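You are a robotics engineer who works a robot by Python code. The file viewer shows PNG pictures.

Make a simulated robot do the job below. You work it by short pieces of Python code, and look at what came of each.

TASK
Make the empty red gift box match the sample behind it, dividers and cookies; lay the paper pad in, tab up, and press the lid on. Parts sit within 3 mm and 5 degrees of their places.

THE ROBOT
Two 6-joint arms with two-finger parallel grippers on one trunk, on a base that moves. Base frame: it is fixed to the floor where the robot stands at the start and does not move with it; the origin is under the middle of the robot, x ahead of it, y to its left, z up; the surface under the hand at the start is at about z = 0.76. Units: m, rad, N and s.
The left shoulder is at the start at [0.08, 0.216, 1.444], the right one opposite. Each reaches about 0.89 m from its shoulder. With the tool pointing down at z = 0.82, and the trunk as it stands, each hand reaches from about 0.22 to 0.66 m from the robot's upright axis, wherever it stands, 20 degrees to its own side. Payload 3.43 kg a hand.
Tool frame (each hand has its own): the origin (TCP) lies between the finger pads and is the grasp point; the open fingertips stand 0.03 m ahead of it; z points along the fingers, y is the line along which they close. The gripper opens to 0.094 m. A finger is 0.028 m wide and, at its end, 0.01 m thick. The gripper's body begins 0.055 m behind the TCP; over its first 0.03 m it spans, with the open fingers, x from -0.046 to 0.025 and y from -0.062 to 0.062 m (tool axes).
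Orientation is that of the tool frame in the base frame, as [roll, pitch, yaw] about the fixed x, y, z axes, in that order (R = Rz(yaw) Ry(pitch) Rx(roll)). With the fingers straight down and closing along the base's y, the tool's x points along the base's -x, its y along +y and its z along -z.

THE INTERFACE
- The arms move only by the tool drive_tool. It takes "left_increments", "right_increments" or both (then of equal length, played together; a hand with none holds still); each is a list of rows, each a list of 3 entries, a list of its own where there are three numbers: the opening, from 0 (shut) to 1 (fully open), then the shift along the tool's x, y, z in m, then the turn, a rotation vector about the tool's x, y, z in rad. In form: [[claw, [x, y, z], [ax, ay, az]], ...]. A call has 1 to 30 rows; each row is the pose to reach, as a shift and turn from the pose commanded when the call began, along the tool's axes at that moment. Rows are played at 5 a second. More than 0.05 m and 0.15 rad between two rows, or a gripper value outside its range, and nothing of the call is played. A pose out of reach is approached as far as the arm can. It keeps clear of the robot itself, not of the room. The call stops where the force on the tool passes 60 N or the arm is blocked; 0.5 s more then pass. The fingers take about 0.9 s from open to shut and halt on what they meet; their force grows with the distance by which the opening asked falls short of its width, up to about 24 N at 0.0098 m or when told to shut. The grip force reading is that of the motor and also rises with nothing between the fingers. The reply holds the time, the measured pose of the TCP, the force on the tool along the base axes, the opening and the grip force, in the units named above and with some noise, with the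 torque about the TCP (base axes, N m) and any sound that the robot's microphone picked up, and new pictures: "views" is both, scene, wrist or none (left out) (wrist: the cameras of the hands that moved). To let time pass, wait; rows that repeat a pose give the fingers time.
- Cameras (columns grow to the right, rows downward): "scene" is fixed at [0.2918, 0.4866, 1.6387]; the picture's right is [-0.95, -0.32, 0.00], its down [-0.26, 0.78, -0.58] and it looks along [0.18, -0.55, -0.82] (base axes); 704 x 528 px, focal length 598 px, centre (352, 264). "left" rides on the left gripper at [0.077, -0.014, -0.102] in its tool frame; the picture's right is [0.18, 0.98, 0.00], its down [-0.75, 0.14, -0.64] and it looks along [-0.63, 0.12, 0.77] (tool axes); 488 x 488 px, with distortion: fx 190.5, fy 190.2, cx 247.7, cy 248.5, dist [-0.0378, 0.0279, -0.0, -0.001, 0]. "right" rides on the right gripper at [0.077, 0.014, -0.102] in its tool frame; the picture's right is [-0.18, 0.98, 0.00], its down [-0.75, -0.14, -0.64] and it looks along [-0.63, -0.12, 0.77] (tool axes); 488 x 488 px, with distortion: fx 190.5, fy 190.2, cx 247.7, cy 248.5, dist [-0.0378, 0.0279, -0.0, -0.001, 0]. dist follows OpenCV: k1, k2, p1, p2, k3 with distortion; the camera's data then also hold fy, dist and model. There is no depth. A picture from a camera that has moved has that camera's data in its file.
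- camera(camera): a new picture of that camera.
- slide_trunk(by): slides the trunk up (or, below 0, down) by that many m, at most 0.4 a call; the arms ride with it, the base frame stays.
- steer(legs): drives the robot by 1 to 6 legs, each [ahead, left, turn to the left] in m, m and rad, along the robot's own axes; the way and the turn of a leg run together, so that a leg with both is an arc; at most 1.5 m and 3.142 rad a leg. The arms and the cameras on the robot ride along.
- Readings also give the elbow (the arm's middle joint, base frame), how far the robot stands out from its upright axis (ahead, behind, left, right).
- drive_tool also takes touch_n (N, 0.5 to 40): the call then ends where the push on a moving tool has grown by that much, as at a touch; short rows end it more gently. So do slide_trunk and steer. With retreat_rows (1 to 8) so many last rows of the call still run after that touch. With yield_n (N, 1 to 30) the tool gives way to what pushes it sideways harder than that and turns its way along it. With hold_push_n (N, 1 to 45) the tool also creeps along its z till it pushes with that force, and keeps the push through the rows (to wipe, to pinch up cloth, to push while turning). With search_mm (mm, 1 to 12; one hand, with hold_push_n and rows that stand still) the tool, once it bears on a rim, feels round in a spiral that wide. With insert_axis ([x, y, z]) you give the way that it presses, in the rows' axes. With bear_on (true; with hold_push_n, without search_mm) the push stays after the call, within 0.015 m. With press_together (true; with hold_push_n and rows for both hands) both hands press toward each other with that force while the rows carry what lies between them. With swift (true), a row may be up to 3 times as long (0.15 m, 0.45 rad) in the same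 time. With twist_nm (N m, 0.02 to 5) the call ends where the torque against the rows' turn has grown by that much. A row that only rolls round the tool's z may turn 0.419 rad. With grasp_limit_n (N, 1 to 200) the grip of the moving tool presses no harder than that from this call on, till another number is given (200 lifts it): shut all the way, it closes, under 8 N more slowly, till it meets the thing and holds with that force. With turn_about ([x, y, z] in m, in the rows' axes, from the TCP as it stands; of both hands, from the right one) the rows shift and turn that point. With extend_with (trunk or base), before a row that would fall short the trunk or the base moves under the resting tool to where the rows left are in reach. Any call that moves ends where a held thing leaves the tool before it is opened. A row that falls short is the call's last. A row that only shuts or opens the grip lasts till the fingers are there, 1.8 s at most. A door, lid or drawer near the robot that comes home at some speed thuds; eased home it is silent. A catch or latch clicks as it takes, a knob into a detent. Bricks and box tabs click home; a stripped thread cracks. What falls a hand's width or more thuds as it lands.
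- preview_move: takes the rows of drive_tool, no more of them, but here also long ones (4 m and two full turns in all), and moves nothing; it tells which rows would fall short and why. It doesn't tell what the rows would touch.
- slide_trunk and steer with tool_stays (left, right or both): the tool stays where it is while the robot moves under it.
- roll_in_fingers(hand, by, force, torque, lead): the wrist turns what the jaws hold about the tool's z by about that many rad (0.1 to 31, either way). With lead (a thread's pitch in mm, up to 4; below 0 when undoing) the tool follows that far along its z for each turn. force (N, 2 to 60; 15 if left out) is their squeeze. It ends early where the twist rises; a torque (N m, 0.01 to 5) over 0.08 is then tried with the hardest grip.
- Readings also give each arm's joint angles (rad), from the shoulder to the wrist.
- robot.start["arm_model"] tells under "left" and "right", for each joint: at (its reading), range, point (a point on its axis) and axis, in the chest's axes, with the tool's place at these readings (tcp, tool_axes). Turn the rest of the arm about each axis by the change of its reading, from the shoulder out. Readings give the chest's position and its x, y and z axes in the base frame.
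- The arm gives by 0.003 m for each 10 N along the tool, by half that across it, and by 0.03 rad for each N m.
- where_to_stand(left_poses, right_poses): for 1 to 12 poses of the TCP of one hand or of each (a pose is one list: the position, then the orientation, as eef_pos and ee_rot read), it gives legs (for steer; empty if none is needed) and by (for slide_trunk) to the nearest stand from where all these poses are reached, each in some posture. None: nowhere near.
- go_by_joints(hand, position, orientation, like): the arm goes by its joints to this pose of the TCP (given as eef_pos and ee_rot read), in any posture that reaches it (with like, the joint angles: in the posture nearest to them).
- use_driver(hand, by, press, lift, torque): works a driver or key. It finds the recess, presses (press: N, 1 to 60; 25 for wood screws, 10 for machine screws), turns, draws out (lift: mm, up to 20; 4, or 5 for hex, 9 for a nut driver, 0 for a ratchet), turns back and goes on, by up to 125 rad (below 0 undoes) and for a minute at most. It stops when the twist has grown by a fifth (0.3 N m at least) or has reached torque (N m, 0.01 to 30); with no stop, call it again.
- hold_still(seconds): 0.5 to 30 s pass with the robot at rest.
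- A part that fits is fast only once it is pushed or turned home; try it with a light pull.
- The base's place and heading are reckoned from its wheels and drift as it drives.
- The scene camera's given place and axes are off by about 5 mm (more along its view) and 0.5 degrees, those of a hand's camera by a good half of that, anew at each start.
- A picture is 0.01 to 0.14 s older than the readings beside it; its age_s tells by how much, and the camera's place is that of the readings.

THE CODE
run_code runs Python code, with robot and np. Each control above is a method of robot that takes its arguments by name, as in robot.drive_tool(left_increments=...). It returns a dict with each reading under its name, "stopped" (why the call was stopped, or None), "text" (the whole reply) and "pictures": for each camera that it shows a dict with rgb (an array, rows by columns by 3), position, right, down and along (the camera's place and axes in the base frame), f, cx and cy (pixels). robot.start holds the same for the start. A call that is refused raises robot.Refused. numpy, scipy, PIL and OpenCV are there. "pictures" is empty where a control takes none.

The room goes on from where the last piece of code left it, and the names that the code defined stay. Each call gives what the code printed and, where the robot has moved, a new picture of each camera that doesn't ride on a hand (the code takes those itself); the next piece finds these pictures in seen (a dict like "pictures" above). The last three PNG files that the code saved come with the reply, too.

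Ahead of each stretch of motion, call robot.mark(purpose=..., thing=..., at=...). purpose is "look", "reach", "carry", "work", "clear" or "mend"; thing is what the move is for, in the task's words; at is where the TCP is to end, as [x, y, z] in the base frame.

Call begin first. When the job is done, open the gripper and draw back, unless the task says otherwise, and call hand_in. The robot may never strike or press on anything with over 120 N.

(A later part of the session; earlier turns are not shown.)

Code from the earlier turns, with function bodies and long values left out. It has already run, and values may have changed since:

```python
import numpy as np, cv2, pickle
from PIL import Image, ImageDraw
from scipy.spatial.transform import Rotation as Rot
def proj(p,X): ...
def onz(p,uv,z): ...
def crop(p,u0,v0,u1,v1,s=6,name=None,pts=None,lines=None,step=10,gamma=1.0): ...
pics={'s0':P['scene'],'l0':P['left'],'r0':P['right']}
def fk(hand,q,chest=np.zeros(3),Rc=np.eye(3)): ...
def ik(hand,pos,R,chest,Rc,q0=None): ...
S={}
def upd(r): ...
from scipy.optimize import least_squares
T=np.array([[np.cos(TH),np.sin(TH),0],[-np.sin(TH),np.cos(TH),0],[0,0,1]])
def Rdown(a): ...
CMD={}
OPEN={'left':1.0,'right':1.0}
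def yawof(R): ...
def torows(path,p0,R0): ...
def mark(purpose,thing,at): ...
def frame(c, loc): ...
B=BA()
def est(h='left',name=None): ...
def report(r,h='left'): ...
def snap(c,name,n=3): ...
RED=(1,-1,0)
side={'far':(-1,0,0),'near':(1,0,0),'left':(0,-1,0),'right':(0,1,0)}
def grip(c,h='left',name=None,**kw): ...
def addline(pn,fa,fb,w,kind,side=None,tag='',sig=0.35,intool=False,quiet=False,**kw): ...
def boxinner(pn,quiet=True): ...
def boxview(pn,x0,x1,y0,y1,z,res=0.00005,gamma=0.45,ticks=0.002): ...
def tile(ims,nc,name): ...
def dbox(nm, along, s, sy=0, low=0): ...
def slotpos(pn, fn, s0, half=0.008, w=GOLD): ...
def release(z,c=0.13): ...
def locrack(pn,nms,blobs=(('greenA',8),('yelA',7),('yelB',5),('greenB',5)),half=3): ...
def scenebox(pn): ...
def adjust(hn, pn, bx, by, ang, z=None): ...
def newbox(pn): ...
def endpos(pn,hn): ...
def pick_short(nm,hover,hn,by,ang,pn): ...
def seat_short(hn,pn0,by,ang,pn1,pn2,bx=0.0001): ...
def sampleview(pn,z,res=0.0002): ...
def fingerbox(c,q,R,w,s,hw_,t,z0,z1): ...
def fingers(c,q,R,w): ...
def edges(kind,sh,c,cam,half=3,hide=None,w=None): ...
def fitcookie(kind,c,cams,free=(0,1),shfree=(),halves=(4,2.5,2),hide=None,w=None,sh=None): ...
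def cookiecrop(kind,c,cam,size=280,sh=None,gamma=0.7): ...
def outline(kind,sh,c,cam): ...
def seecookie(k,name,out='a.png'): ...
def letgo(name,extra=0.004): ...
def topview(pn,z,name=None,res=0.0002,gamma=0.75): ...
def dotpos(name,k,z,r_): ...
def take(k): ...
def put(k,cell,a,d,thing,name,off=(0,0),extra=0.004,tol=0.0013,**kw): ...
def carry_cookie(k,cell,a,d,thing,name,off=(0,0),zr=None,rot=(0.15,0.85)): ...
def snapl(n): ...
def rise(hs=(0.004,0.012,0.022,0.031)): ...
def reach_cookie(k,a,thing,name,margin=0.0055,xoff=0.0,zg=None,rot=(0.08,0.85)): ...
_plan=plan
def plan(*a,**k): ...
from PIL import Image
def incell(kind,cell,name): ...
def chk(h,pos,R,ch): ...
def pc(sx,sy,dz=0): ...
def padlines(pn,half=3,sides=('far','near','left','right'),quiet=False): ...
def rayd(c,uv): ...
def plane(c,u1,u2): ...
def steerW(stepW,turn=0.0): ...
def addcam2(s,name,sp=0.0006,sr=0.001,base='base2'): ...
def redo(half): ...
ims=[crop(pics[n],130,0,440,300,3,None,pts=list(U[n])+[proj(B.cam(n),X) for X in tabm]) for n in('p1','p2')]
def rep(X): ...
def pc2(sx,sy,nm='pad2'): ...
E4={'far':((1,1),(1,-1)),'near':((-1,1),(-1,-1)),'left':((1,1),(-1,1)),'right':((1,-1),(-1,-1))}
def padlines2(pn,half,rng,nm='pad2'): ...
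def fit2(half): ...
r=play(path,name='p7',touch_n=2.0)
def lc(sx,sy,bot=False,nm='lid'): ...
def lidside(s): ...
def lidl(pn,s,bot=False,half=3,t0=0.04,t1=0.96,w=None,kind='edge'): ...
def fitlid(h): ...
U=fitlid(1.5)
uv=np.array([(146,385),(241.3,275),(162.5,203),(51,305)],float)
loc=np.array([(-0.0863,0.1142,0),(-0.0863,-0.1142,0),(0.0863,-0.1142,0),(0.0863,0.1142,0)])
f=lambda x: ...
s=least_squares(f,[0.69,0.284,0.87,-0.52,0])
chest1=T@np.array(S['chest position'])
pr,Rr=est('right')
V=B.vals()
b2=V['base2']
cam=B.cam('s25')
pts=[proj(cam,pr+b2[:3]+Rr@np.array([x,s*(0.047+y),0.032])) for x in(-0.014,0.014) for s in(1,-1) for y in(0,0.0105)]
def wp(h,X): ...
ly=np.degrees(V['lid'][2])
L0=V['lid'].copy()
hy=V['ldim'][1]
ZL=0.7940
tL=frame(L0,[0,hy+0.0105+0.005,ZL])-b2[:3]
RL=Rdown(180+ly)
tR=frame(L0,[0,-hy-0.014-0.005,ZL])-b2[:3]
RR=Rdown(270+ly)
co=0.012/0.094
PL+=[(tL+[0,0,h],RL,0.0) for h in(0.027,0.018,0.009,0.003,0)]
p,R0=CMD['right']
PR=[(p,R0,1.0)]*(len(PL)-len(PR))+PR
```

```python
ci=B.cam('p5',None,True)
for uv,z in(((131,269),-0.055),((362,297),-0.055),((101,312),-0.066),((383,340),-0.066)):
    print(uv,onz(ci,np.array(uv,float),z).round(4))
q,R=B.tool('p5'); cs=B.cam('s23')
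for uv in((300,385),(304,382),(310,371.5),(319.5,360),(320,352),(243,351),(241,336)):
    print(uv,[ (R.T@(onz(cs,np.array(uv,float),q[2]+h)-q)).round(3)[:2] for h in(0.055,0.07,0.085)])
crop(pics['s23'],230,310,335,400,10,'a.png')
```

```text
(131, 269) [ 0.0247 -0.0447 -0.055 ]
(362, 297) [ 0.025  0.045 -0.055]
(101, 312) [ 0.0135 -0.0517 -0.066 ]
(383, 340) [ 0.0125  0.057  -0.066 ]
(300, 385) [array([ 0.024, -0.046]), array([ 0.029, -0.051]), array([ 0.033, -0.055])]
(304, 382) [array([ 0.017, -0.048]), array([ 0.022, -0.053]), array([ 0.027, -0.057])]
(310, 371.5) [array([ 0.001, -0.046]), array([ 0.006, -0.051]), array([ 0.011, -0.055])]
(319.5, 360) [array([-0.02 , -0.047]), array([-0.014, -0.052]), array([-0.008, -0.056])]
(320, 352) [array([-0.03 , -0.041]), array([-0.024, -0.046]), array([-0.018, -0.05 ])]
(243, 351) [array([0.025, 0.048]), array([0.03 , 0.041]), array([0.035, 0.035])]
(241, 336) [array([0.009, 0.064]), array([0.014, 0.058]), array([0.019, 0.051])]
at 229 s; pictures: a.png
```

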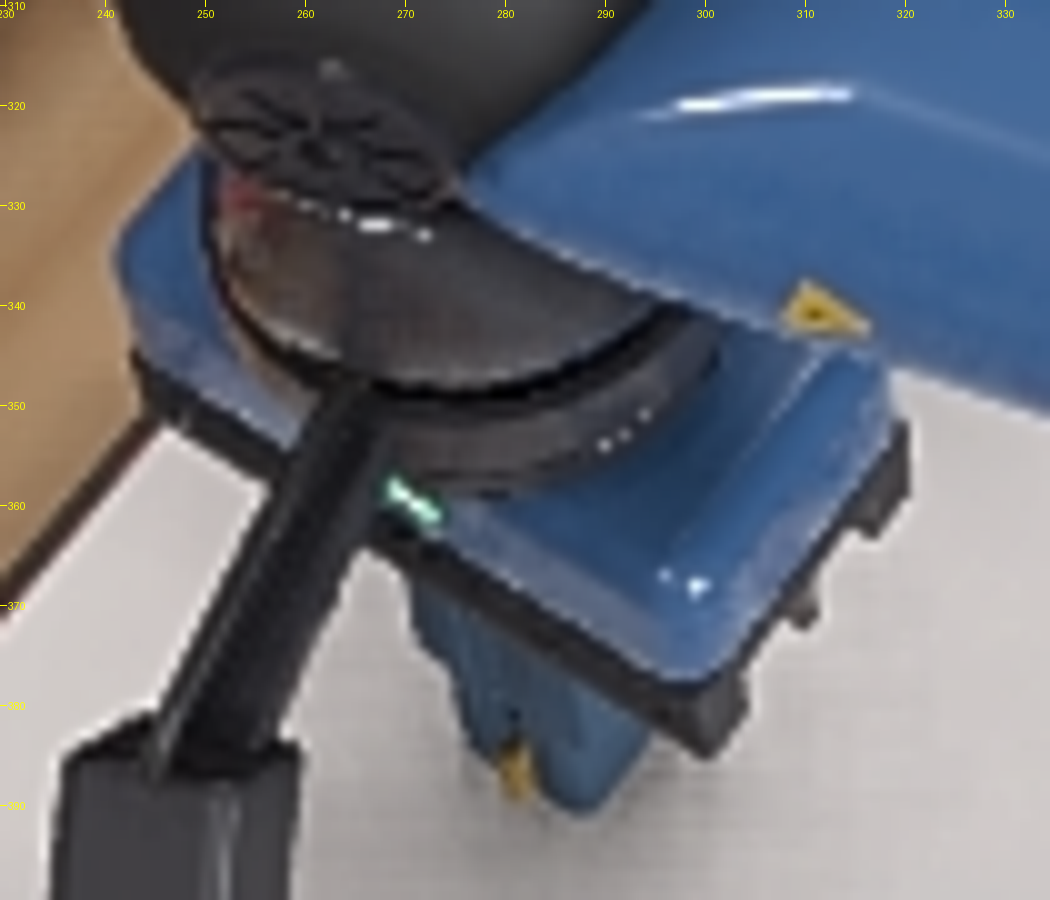

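```python
def play2(PL,PR,name=None,**kw):
    r=upd(robot.drive_tool(left_increments=torows(PL,*CMD['left']),right_increments=torows(PR,*CMD['right']),**kw))
    for h,P_ in(('left',PL),('right',PR)):
        if r['stopped'] is None and not any(k in kw for k in('hold_push_n','yield_n')): CMD[h]=(P_[-1][0].copy(),P_[-1][1].copy())
        else: CMD[h]=est(h)
        OPEN[h]=P_[-1][2]; report(r,h)
    if name: snap2(name)
    return r
def snap2(name):
    snapl(name+'L'); snap('right',name+'R',4); pics[name+'R']['mask']=np.zeros((488,488),np.uint8); snap('scene',name+'S',6)
    Image.fromarray(np.hstack([pics[name+k]['rgb'] for k in'LR']).astype(np.uint8)).resize((1708,854),Image.BICUBIC).save('a.png')
tL=frame(L0,[0,hy+0.0105+0.004,ZL])-b2[:3]; tR=frame(L0,[0,-hy-0.014-0.005,ZL])-b2[:3]
p,R0=CMD['left']
PL=[(p+[0,0,0.004],R0,co),(p+[0,0,0.013],R0,co),(p+[0,0,0.024],R0,co)]
mid=plan(PL[-1][0],R0,co,[[p[0],p[1],0.876],[0.58,0.112,0.872],[tL[0],tL[1],0.868],tL+[0,0,0.04]],RL,0.0,rad=0.03,rot=(0.12,0.8),grip=(0.2,0.6))
PL+=mid[1:-2]+[(tL+[0,0,h],RL,0.0) for h in(0.036,0.025,0.015,0.007,0.002,0)]
p,R0=CMD['right']
PR=plan(p,R0,1.0,[[tR[0],tR[1]-0.008,0.885],tR+[0,0,0.04]],RR,1.0,rad=0.035,rot=(0.0,0.75),step=0.02)[:-2]
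PR+=[(tR+[0,0,h],RR,1.0) for h in(0.036,0.025,0.015,0.007,0.002,0)]
PR=[(p,R0,1.0)]*(len(PL)-len(PR))+PR
print(len(PL),len(PR))
for a,b in zip(PL,PR): print(a[0].round(3),round(yawof(a[1])),round(a[2],2),'|',b[0].round(3),round(yawof(b[1])))
r=robot.preview_move(left_increments=torows(PL,*CMD['left']),right_increments=torows(PR,*CMD['right'])); print(r['text'])
assert 'every row is in reach' in r['text']
mark('clear','paper pad',CMD['left'][0]); grip(co)
print(S['left_opening']); assert S['left_opening']>0.008
mark('reach','lid',tL)
r=play2(PL,PR,'q1')
```

```text
29 29
[0.433 0.286 0.83 ] 90 0.13 | [ 0.698 -0.296  0.904] 180
[0.433 0.286 0.839] 90 0.13 | [ 0.698 -0.296  0.904] 180
[0.433 0.286 0.85 ] 90 0.13 | [ 0.698 -0.296  0.904] 180
[0.434 0.285 0.858] 90 0.13 | [ 0.698 -0.296  0.904] 180
[0.437 0.282 0.867] 90 0.13 | [ 0.698 -0.295  0.904] 180
[0.444 0.272 0.874] 90 0.13 | [ 0.698 -0.292  0.904] 183
[0.456 0.259 0.875] 91 0.13 | [ 0.699 -0.287  0.903] 186
[0.47  0.242 0.875] 98 0.13 | [ 0.7   -0.28   0.902] 191
[0.485 0.224 0.875] 106 0.12 | [ 0.702 -0.27   0.901] 198
[0.5   0.206 0.874] 114 0.1 | [ 0.704 -0.26   0.899] 205
[0.515 0.188 0.874] 121 0.08 | [ 0.706 -0.249  0.897] 213
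[0.53  0.171 0.873] 129 0.06 | [ 0.707 -0.238  0.896] 221
[0.545 0.153 0.873] 137 0.04 | [ 0.709 -0.228  0.894] 228
[0.56  0.135 0.873] 144 0.02 | [ 0.711 -0.217  0.892] 236
[0.578 0.12  0.872] 152 0.0 | [ 0.713 -0.206  0.891] 244
[0.599 0.112 0.871] 160 0.0 | [ 0.715 -0.196  0.889] 251
[0.623 0.111 0.871] 167 0.0 | [ 0.716 -0.186  0.885] 259
[0.646 0.11  0.87 ] 175 0.0 | [ 0.718 -0.177  0.878] 267
[0.669 0.11  0.869] 180 0.0 | [ 0.719 -0.17   0.87 ] 270
[0.691 0.109 0.869] 180 0.0 | [ 0.719 -0.166  0.86 ] 270
[0.708 0.109 0.863] 180 0.0 | [ 0.719 -0.163  0.851] 270
[0.716 0.108 0.852] 180 0.0 | [ 0.719 -0.162  0.843] 270
[0.718 0.108 0.842] 180 0.0 | [ 0.719 -0.162  0.838] 270
[0.719 0.108 0.83 ] 180 0.0 | [ 0.719 -0.161  0.83 ] 270
[0.719 0.108 0.819] 180 0.0 | [ 0.719 -0.161  0.819] 270
[0.719 0.108 0.809] 180 0.0 | [ 0.719 -0.161  0.809] 270
[0.719 0.108 0.801] 180 0.0 | [ 0.719 -0.161  0.801] 270
[0.719 0.108 0.796] 180 0.0 | [ 0.719 -0.161  0.796] 270
[0.719 0.108 0.794] 180 0.0 | [ 0.719 -0.161  0.794] 270
every row is in reach
t=229.7 stop=None pos=[0.4329 0.284  0.8255] J=[0.4328 0.2855 0.8259] yaw=90.17 tilt=[ 0.07 -0.15] | cmd=[0.4331 0.2856 0.8261] 90.03 [0. 0.]
    F=[-0.6 -0.6 -0.1] M=[-0.    0.01  0.02] open=0.012 gf=0.1
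0.012
t=235.9 stop=None pos=[0.7187 0.1075 0.7947] J=[0.7192 0.1079 0.7958] yaw=180.24 tilt=[ 0.38 -0.17] | cmd=[0.7186 0.1083 0.794 ] 180.15 [0. 0.]
    F=[0.1 0.1 0.2] M=[ 0.01  0.02 -0.03] open=0.0 gf=0.1
t=235.9 stop=None pos=[ 0.7196 -0.1607  0.7945] J=[ 0.7207 -0.1599  0.7947] yaw=270.03 tilt=[ 0.08 -0.16] | cmd=[ 0.7193 -0.1609  0.794 ] 270.15 [0. 0.]
    F=[ 0.1 -0.2 -0.7] M=[0.01 0.   0.01] open=0.094 gf=0.0
at 236 s; pictures: scene, a.png
```

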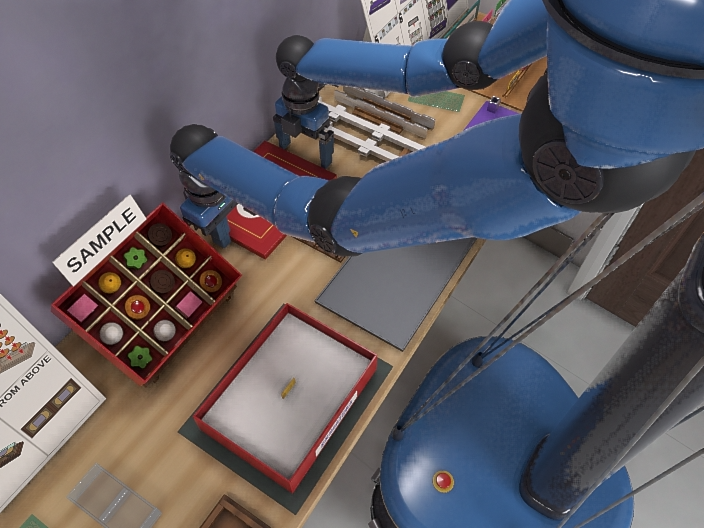

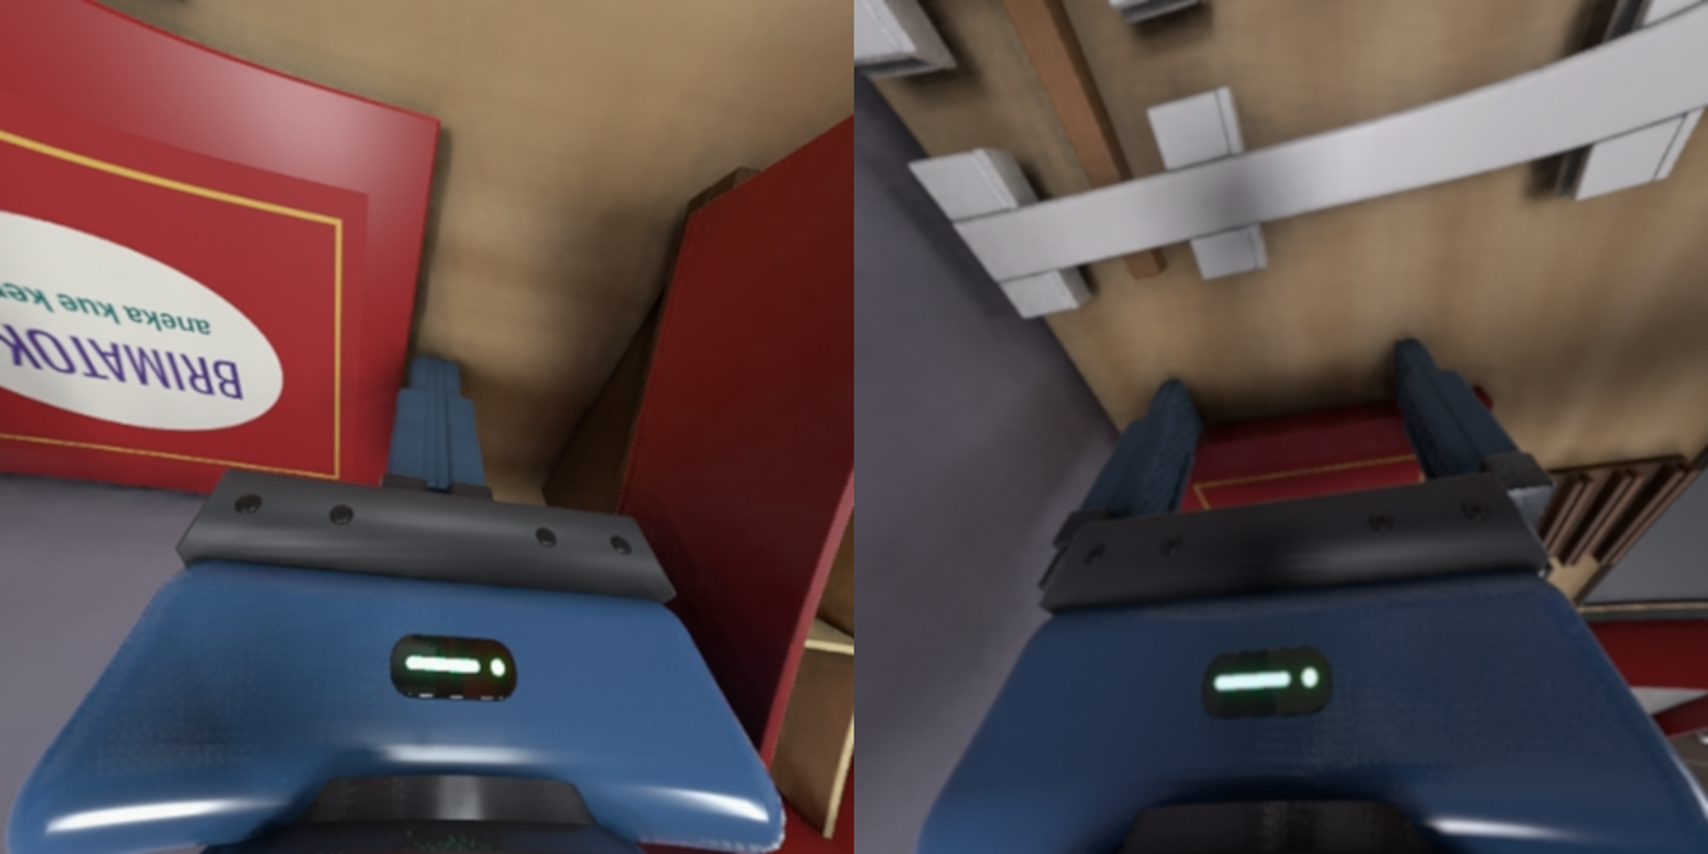

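```python
newbox('q1S')
B.obs=[]; B.addcam('q1L'); B.addcam('q1R')
def go_(h):
    B.obs=[]
    U=[lidl('q1L',s,half=h) for s in('near','left','far')]
    lidl('s25','far',half=1.5);lidl('s25','right',half=1.5);lidl('s25','left',True,half=1.5);lidl('s25','near',True,half=1.5,t1=0.3);lidl('s25','near',True,half=1.5,t0=0.75)
    for n in('p1','p2','p3'):
        for s in('far','left'): addline(n,lc(*E4[s][0]),lc(*E4[s][1]),(0.5,-0.8,0.1),'edge',half=3,n=30,sig=0.3,quiet=True)
    for n in('s21','p1','p2','p3'): padlines(n,3 if n!='s21' else 2,quiet=True)
    B.solve(['lid','ldim','d_q1L','d_p1','d_p2','d_p3','pad','zpad']); return U
go_(5); U=go_(2.5); B.show('lid','ldim','d_q1L')
V=B.vals()
def inlid(X,V,nm='lid'):
    c=V[nm]; ca,sa=np.cos(c[2]),np.sin(c[2]); d=X-np.array([c[0],c[1],0]); return np.array([ca*d[0]+sa*d[1],-sa*d[0]+ca*d[1],d[2]])
for n in('q1L','q1R'):
    q,R=B.tool(n); print(n,inlid(q+R@np.array([0,0,0.03]),V)*1000,yawof(R)-np.degrees(V['lid'][2]))
cam=B.cam('q1R'); qR,RRr=B.tool('q1R')
pts=[proj(cam,frame(V['lid'],[x,-V['ldim'][1],z])) for x in np.linspace(-0.09,0.09,19) for z in(V['zt'][0],V['ldim'][2])]
pts+=[proj(cam,qR+RRr@np.array([0.014,s*(0.047+y),0.032])) for s in(1,-1) for y in(0,0.0105)]
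crop(pics['q1R'],120,170,400,310,5,'b.png',pts=pts,gamma=0.6)
crop(pics['q1L'],0,0,330,300,4,'a.png',pts=list(np.vstack(U)))
```

```text
box [432.8 284.4  -0.9] +- [0.1 0.1 1.8]
q1L lidleft 12 1.87 0.24
q1L lidfar 13 -1.56 0.19
s25 lidfar 30 0.21 0.06
s25 lidright 30 0.00 0.08
s25 lidleftb 30 0.01 0.10
s25 lidnearb 30 0.02 0.04
s25 lidnearb 30 -0.02 0.06
q1L lidleft 11 0.03 0.09
q1L lidfar 13 -0.08 0.15
s25 lidfar 30 0.25 0.08
s25 lidright 30 -0.00 0.08
s25 lidleftb 30 -0.04 0.09
s25 lidnearb 30 0.03 0.05
s25 lidnearb 30 -0.05 0.07
lid [718.8 -23.4   2.5] +- [0.3 0.3 1. ]
ldim [ 89.9 117.8 771.5] +- [0.3 0.3 0.6]
d_q1L [-0.7 -1.  -0.9  0.4  0.3 -0.2] +- [0.5 0.2 0.4 1.  1.  1. ]
q1L [ -0.1313 130.9321 763.8673] 180.10486822900043
q1R [   0.7866 -136.8668  763.8737] 269.9136812367529
at 236 s; pictures: b.png, a.png
```

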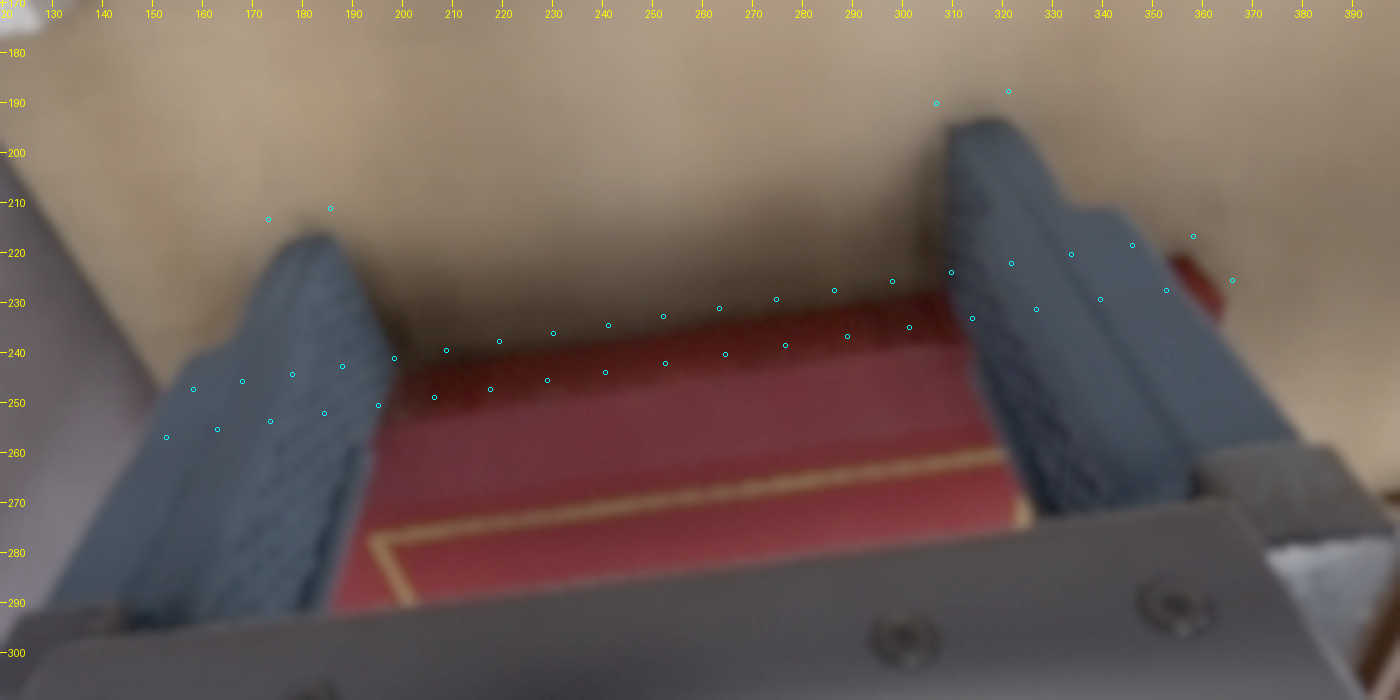

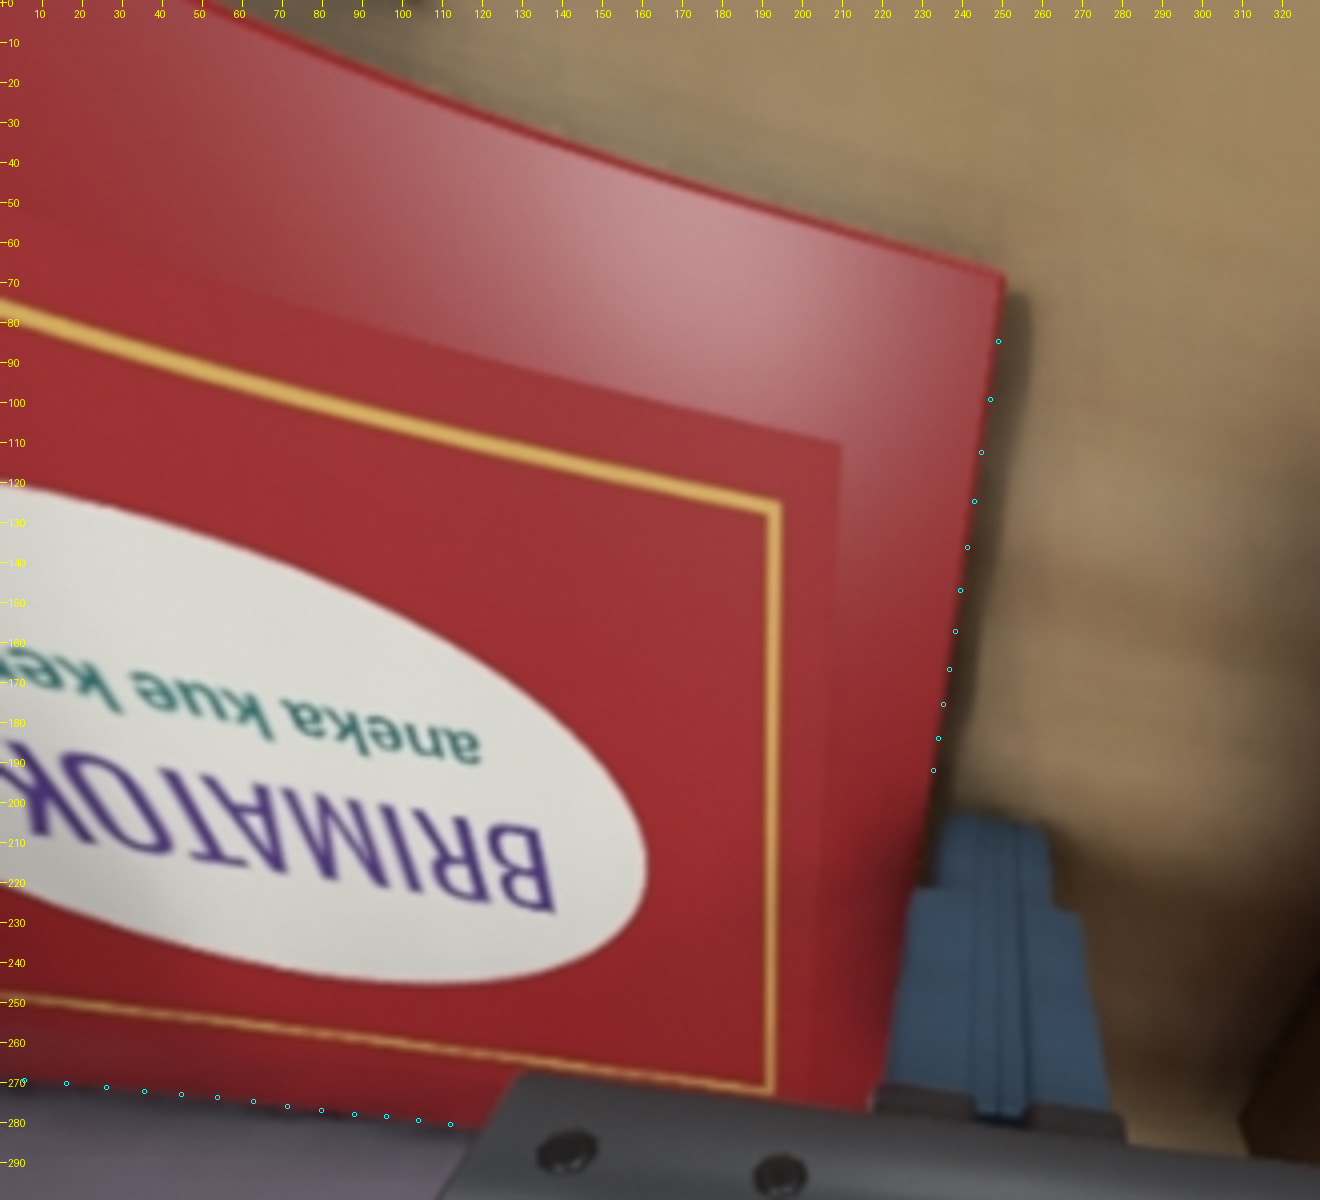

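```python
mark('reach','lid',CMD['left'][0]+[0,-0.0026,-0.001])
pl,Rl=CMD['left']; pr,Rr=CMD['right']; cR=0.064/0.094
PL=[(pl+np.array([0,-0.0018,-0.001])*f,Rl,0.0) for f in(0.3,0.7,1.0)]
PR=[(pr+np.array([-0.0005,0.004,-0.001])*f,Rr,1+(cR-1)*min(1,f*1.6)) for f in(0.3,0.7,1.0)]
r=play2(PL,PR)
def mid_in_right():
    pl,Rl=CMD['left']; pr,Rr=CMD['right']
    return (Rr.T@((pl+pr)/2-pr)).tolist()
print(mid_in_right())
PL=[(CMD['left'][0],Rl,0.0)]*3; PR=[(CMD['right'][0],Rr,cR)]*3
r=play2(PL,PR,'q2',hold_push_n=10,press_together=True,turn_about=mid_in_right())
print(r['text'])
```

```text
t=236.7 stop=None pos=[0.717  0.1052 0.7934] J=[0.7181 0.1058 0.7949] yaw=180.18 tilt=[ 0.39 -0.17] | cmd=[0.7186 0.1065 0.793 ] 180.15 [0. 0.]
    F=[ 0.3 -0.4  0. ] M=[ 0.02  0.03 -0.04] open=0.0 gf=0.1
t=236.7 stop=None pos=[ 0.7186 -0.1572  0.7934] J=[ 0.7186 -0.1575  0.7942] yaw=269.98 tilt=[-0.08 -0.19] | cmd=[ 0.7188 -0.1569  0.793 ] 270.15 [0. 0.]
    F=[-0.2 -0.8 -0.2] M=[-0.01 -0.    0.  ] open=0.064 gf=0.1
[-0.13170153940634377, -0.0002421884270207132, 0.0]
t=237.6 stop=None pos=[0.7175 0.1043 0.7938] J=[0.7175 0.1043 0.7935] yaw=180.36 tilt=[0.32 0.46] | cmd=[0.7175 0.1043 0.7936] 180.36 [0.32 0.46]
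    F=[-0.4 12.  -0.6] M=[ 0.28 -0.09 -0.04] open=0.0 gf=0.1
t=237.6 stop=None pos=[ 0.7185 -0.1555  0.7936] J=[ 0.7183 -0.155   0.7948] yaw=269.99 tilt=[-0.12 -0.6 ] | cmd=[ 0.7184 -0.1553  0.7942] 269.99 [-0.12 -0.6 ]
    F=[ -0.3 -11.2   3.4] M=[-0.17  0.23  0.09] open=0.064 gf=0.2
time: 237.6
left_eef_pos: [0.7214, -0.0724, 0.7938]
left_ee_rot: [3.134, 0.006, 2.905]
left_wrist_force: [2.5, 11.7, -0.6]
left_mean force: [1.37, 6.9, -0.61]
left_ft_torque: [0.25, -0.16, -0.04]
left_opening: 0.0
left_gripper_force: 0.1
left_joint angles: [-0.147, 0.6, 0.0, 0.812, -0.009, -1.408, 0.162]
left_elbow: [0.4353, 0.0439, 1.0871]
right_eef_pos: [0.6595, -0.3247, 0.7936]
right_ee_rot: [3.14, -0.009, -1.816]
right_wrist_force: [-3.0, -10.8, 3.4]
right_mean force: [-2.1, -7.36, 1.22]
right_ft_torque: [-0.11, 0.26, 0.09]
right_opening: 0.064
right_gripper_force: 0.2
right_joint angles: [-0.176, 0.632, 0.0, 0.759, -0.01, -1.395, -1.4]
right_elbow: [0.3554, -0.2997, 1.0943]
left joints allow a turn about the tool's z of: [3.142, -2.793]
right joints allow a turn about the tool's z of: [4.363, -1.571]
trunk travel left (down, up): [-0.695, 0.145]
robot x, y, heading: [0.0859, -0.0493, -0.253]
stands out: [0.669, 0.4, 0.367, 0.359]
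chest position: [0.0886, -0.052, 1.3631]
chest axes: [[0.9685, -0.2489, -0.0001], [0.2489, 0.9685, -0.0001], [0.0001, 0.0, 1.0]]
at 238 s; pictures: scene, a.png
```

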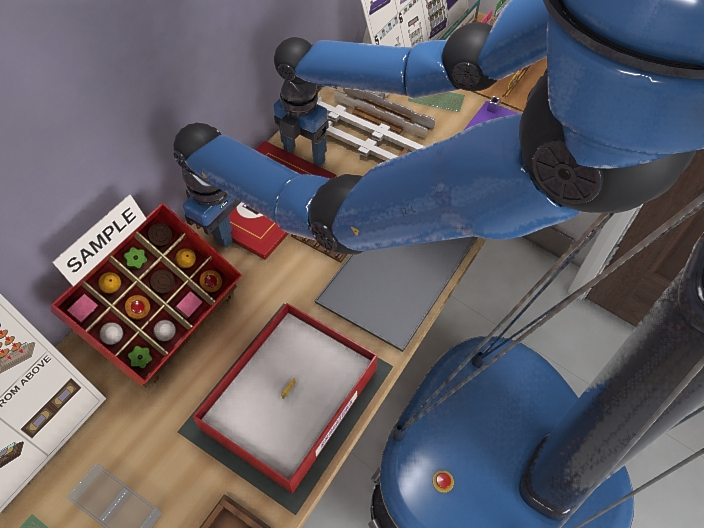

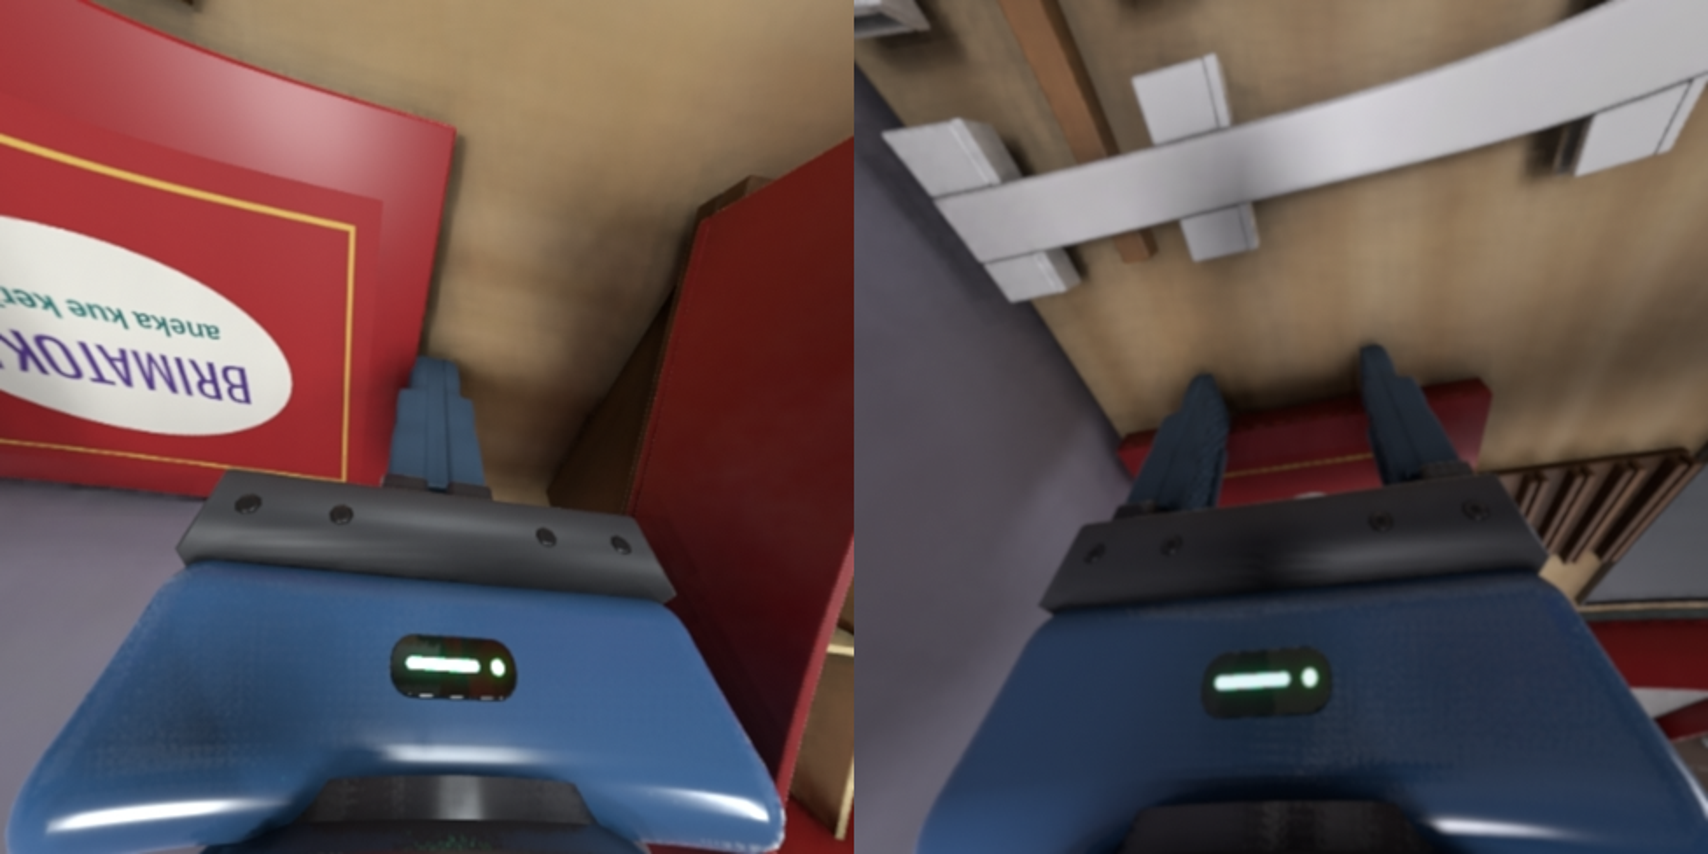

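```python
CMD['left']=(CMD['left'][0],Rl); CMD['right']=(CMD['right'][0],Rr)
def carry2(shifts,name=None,yaws=None,F=11,**kw):
    """shifts: list of W shifts of the lid's middle; yaws: turn about z (rad)"""
    yaws=yaws if yaws is not None else [0.0]*len(shifts); rows={}
    for h in('left','right'):
        R=CMD[h][1]
        rows[h+'_increments']=[[float(OPEN[h]),(R.T@np.array(s,float)).tolist(),(R.T@np.array([0,0,y])).tolist()] for s,y in zip(shifts,yaws)]
    r=upd(robot.drive_tool(**rows,hold_push_n=F,press_together=True,turn_about=mid_in_right(),**kw))
    for h in('left','right'):
        R=CMD[h][1]
        if r['stopped'] is None: R=Rot.from_euler('z',yaws[-1]).as_matrix()@R
        CMD[h]=(est(h)[0],R); report(r,h)
    if name: snap2(name)
    return r
V=B.vals()
mark('carry','lid',np.array([V['box'][0],V['box'][1]+0.1283,0.835]))
r=carry2([[0,0,h] for h in(0.002,0.007,0.014,0.020)],'q3')
```

```text
t=238.9 stop=None pos=[0.7175 0.1037 0.8119] J=[0.7174 0.1043 0.8125] yaw=180.40 tilt=[0.24 0.48] | cmd=[0.7175 0.104  0.8122] 180.15 [0. 0.]
    F=[ 0.1 10.7  0.3] M=[ 0.26 -0.04 -0.07] open=0.0 gf=0.1
t=238.9 stop=None pos=[ 0.7181 -0.156   0.8133] J=[ 0.7185 -0.1551  0.8131] yaw=269.95 tilt=[-0.03 -0.59] | cmd=[ 0.7183 -0.1556  0.8132] 270.15 [0. 0.]
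    F=[ -0.  -10.6   0.6] M=[-0.23  0.06 -0.07] open=0.064 gf=0.4
at 239 s; pictures: scene, a.png
```

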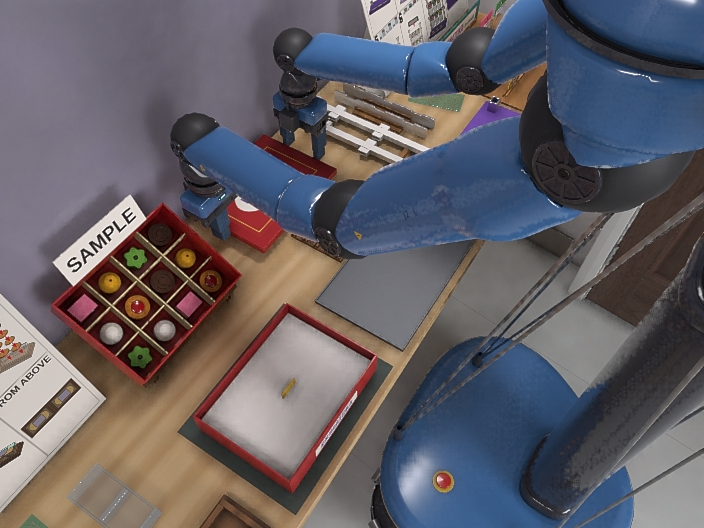

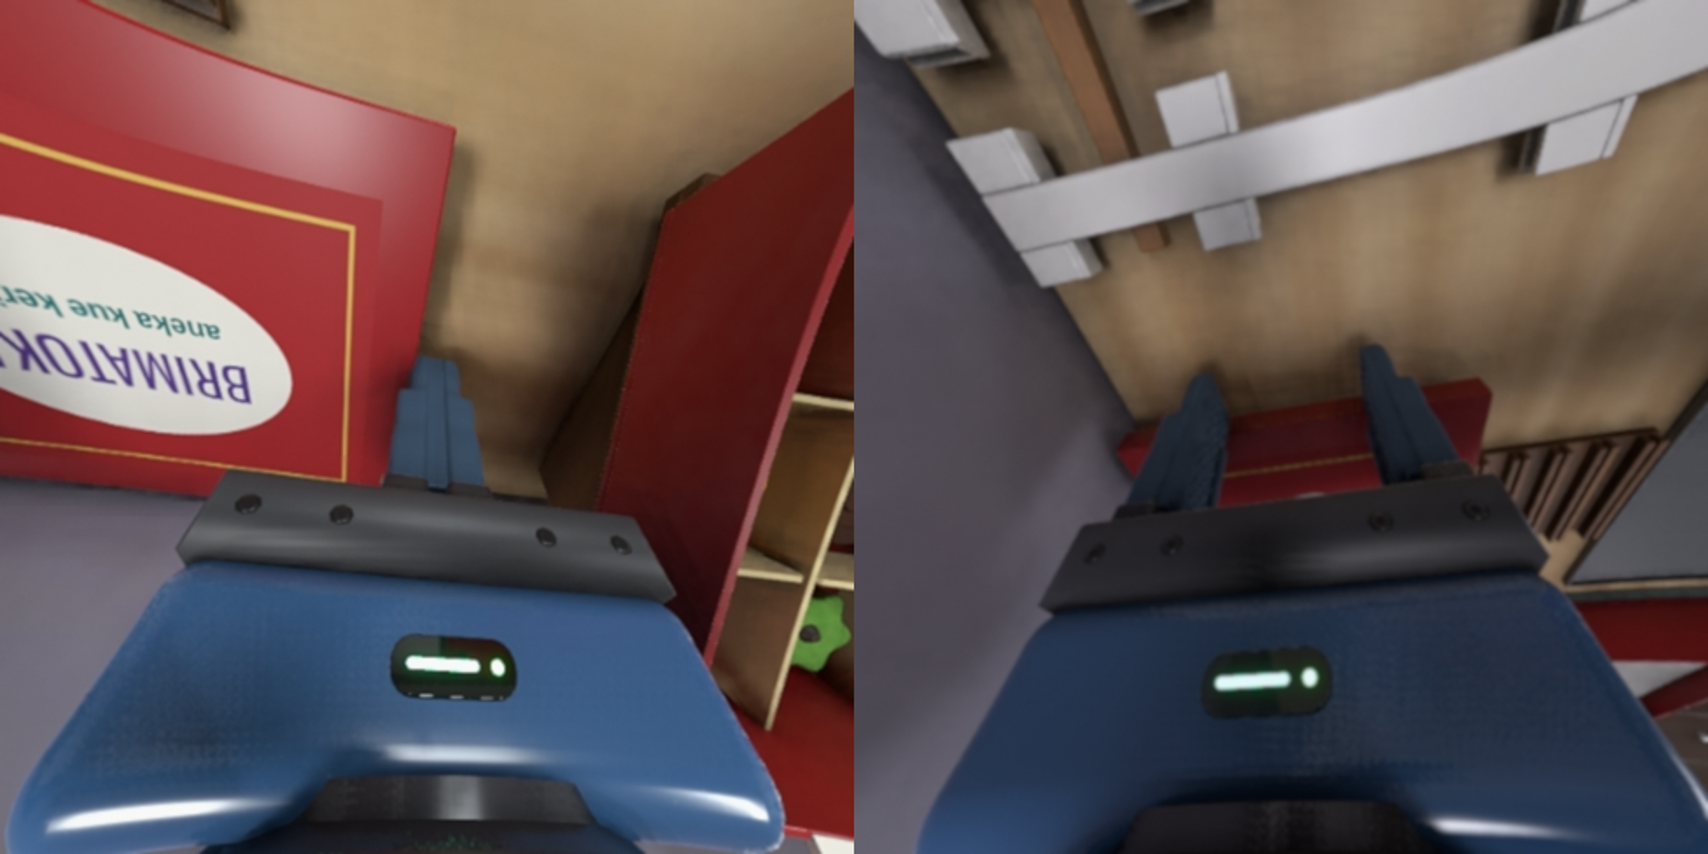

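```python
c0=np.array([0.7182,-0.0243,0.777]); c1=np.array([V['box'][0],V['box'][1],0.8160])
I=np.eye(3)
P_=_plan(c0,I,0,[[c0[0],c0[1],0.828],[0.485,0.0,0.83],[c1[0],c1[1],0.83],c1+[0,0,0.006]],I,0,rad=0.05,step=0.027)
sh=[q[0]-c0 for q in P_][:-1]+[c1-c0+[0,0,h] for h in(0.004,0.001,0)]
print(len(sh))
for s_ in sh: print((s_+c0).round(3),end=' ')
rows={h+'_increments':[[float(OPEN[h]),(CMD[h][1].T@s_).tolist(),[0,0,0]] for s_ in sh] for h in('left','right')}
r=robot.preview_move(**rows); print(r['text'])
```

```text
29
[ 0.718 -0.024  0.779] [ 0.718 -0.024  0.785] [ 0.716 -0.024  0.795] [ 0.712 -0.024  0.808] [ 0.699 -0.022  0.821] [ 0.679 -0.02   0.828] [ 0.653 -0.018  0.829] [ 0.627 -0.015  0.829] [ 0.6   -0.012  0.829] [ 0.573 -0.009  0.829] [ 0.546 -0.006  0.829] [ 0.52  -0.002  0.83 ] [0.496 0.01  0.83 ] [0.481 0.032 0.83 ] [0.474 0.058 0.83 ] [0.469 0.085 0.83 ] [0.465 0.111 0.83 ] [0.46  0.138 0.83 ] [0.455 0.164 0.83 ] [0.45  0.191 0.83 ] [0.445 0.216 0.83 ] [0.441 0.238 0.83 ] [0.438 0.255 0.83 ] [0.436 0.269 0.828] [0.434 0.279 0.827] [0.433 0.284 0.824] [0.433 0.284 0.82 ] [0.433 0.284 0.817] [0.433 0.284 0.816] right hand would fall short: row 25, 26, 27, 28, 29 (row 25: the arm would meet the robot's body; short by 0.006 m and 0.0 rad; no clear posture reaches the last pose from here; it does with the base 0.0 m ahead and 0.1 to the left and the trunk moved by 0.15; it does with the tool turned by [0.506, -0.122, 0.0] rad about the base axes; with extend_with the robot looks for a place from which the rows are in reach)
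at 239 s; pictures: scene
```

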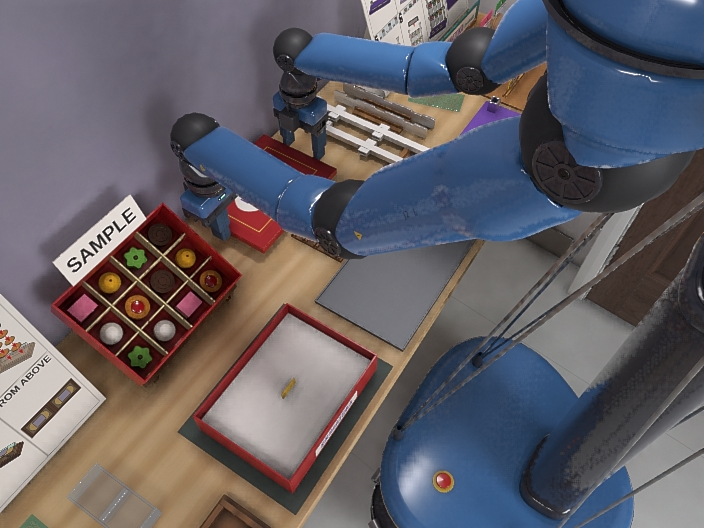

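```python
chest1=T@np.array(S['chest position']); Rc1=T@np.array(S['chest axes']).T
cam=B.cam('q3S'); ims=[]
for s in(0.06,0.10,0.16):
    pts_=[[c0[0],c0[1],0.828],[0.485,0.0,0.83],[c1[0],c1[1]-s,0.83],[c1[0],c1[1]-s,0.795]]
    rows={h+'_increments':[[float(OPEN[h]),(CMD[h][1].T@(np.array(q)-c0)).tolist(),[0,0,0]] for q in pts_+[[c1[0],c1[1]-s+(0.05 if h=='right' else -0.05),0.81]]] for h in('left','right')}
    print(s,robot.preview_move(**rows)['text'])
    I_=Image.fromarray(pics['q1S']['rgb'].astype(np.uint8)); dr=ImageDraw.Draw(I_,'RGBA')
    for h,dy,a in(('left',0.1283,180),('right',-0.1318,270)):
        ch=chest1+[0,s,0]; q,e=ik(h,np.array([c1[0],c1[1]+dy,0.852]),Rdown(a),ch,Rc1,q0=[0,0.5,0,1.3,0,-1.8,0]); p_,R_,js=fk(h,q,ch,Rc1)
        print('  ',h,q.round(2))
        chain=[js[1],js[3],js[5],p_+[0,0,0.06]]
        for (A_,B__),rad in zip(zip(chain[:-1],chain[1:]),(0.06,0.04,0.04)):
            for t_ in np.linspace(0,1,25):
                X=A_+t_*(B__-A_); u=proj(cam,X); rr=598*rad/((X-cam['position'])@cam['along']); dr.ellipse([u[0]-rr,u[1]-rr,u[0]+rr,u[1]+rr],fill=(0,255,255,25))
    ims.append(np.array(I_.crop((120,200,620,528))))
Image.fromarray(np.hstack(ims)).save('a.png')
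```

```text
Traceback (most recent call last):
  File "code120", line 2, in <module>
    cam=B.cam('q3S'); ims=[]
KeyError: 'q3S'
at 239 s; pictures: none, as the robot has not moved
```

```python
cam=B.cam('q1S'); ims=[]
for s in(0.06,0.10,0.16):
    pts_=[[c0[0],c0[1],0.828],[0.485,0.0,0.83],[c1[0],c1[1]-s,0.83],[c1[0],c1[1]-s,0.795]]
    rows={h+'_increments':[[float(OPEN[h]),(CMD[h][1].T@(np.array(q)-c0)).tolist(),[0,0,0]] for q in pts_+[[c1[0],c1[1]-s+(0.05 if h=='right' else -0.05),0.81]]] for h in('left','right')}
    print(s,robot.preview_move(**rows)['text'])
    I_=Image.fromarray(pics['q1S']['rgb'].astype(np.uint8)); dr=ImageDraw.Draw(I_,'RGBA')
    for h,dy,a in(('left',0.1283,180),('right',-0.1318,270)):
        ch=chest1+[0,s,0]; q,e=ik(h,np.array([c1[0],c1[1]+dy,0.852]),Rdown(a),ch,Rc1,q0=[0,0.5,0,1.3,0,-1.8,0]); p_,R_,js=fk(h,q,ch,Rc1)
        print('  ',h,q.round(2))
        chain=[js[1],js[3],js[5],p_+[0,0,0.06]]
        for (A_,B__),rad in zip(zip(chain[:-1],chain[1:]),(0.06,0.04,0.04)):
            for t_ in np.linspace(0,1,25):
                X=A_+t_*(B__-A_); u=proj(cam,X); rr=598*rad/((X-cam['position'])@cam['along']); dr.ellipse([u[0]-rr,u[1]-rr,u[0]+rr,u[1]+rr],fill=(0,255,255,25))
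    ims.append(np.array(I_.crop((120,200,620,528))))
Image.fromarray(np.hstack(ims)).save('a.png')
```

```text
0.06 right hand would fall short: row 5 (row 5: the arm would meet the robot's body; short by 0.003 m and 0.0 rad; no clear posture reaches the last pose from here; it does with the base 0.0 m ahead and 0.1 to the left; it does with the tool turned by [0.506, -0.122, 0.0] rad about the base axes; with extend_with the robot looks for a place from which the rows are in reach)
   left [ 0.59 -0.13  0.    2.    0.   -1.87 -0.58]
   right [-0.93  0.2   0.    1.62 -0.   -1.82 -0.65]
0.1 every row is in reach
   left [ 0.47 -0.19  0.    2.05  0.   -1.87 -0.46]
   right [-0.87  0.11  0.    1.73 -0.   -1.84 -0.71]
0.16 every row is in reach
   left [ 0.27 -0.25  0.    2.11  0.   -1.86 -0.26]
   right [-0.76 -0.01  0.    1.87 -0.   -1.86 -0.82]
at 239 s; pictures: scene, a.png
```

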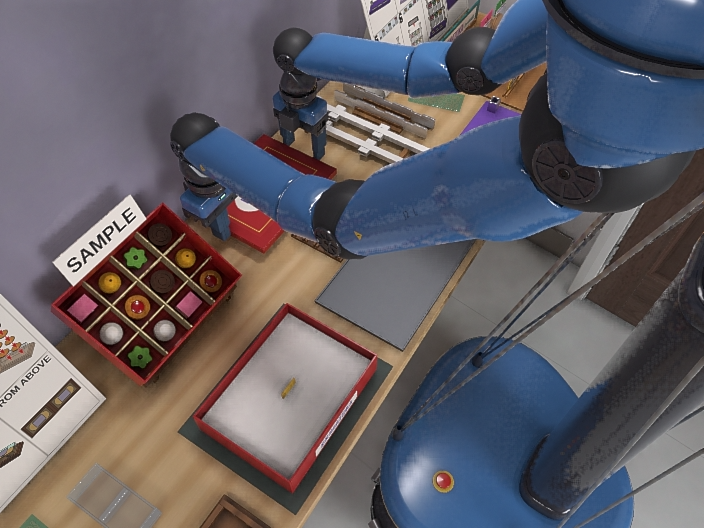

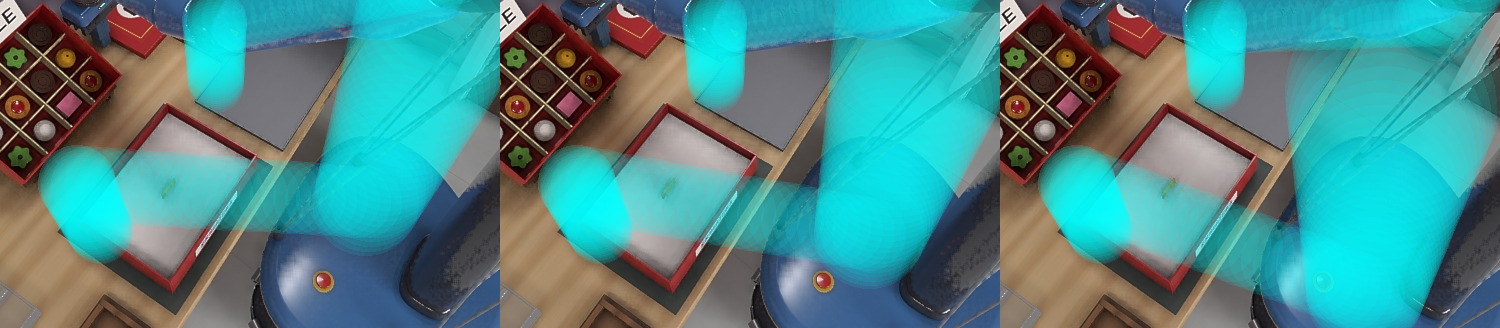

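```python
sB=0.12; c2_=np.array([c1[0],c1[1]-sB,0.828])
P_=_plan(c0,I,0,[[c0[0],c0[1],0.826],[0.47,-0.005,0.828],c2_],I,0,rad=0.05,step=0.027)
sh=[q[0]-c0 for q in P_]; print(len(sh))
rows={h+'_increments':[[float(OPEN[h]),(CMD[h][1].T@s_).tolist(),[0,0,0]] for s_ in sh] for h in('left','right')}
txt=robot.preview_move(**rows)['text']; print(txt); assert 'every row is in reach' in txt
mark('carry','lid',np.array([c1[0],c1[1]+0.1283,0.835]))
r=carry2(sh,'q4')
print(r['stopped'])
```

```text
22
every row is in reach
t=243.7 stop=None pos=[0.4304 0.2797 0.8625] J=[0.432  0.2808 0.8638] yaw=180.30 tilt=[ 0.32 -0.18] | cmd=[0.4312 0.2803 0.8631] 180.15 [0. 0.]
    F=[ 0.5  0.5 -0.6] M=[-0.    0.05  0.02] open=0.0 gf=0.0
t=243.7 stop=None pos=[0.4333 0.0455 0.8637] J=[0.4328 0.0467 0.8647] yaw=270.08 tilt=[ 0.1  -0.08] | cmd=[0.433  0.0461 0.8642] 270.15 [0. 0.]
    F=[-0.1 -1.3 -0.6] M=[-0.    0.01  0.  ] open=0.064 gf=0.0
None
at 244 s; pictures: scene, a.png
```

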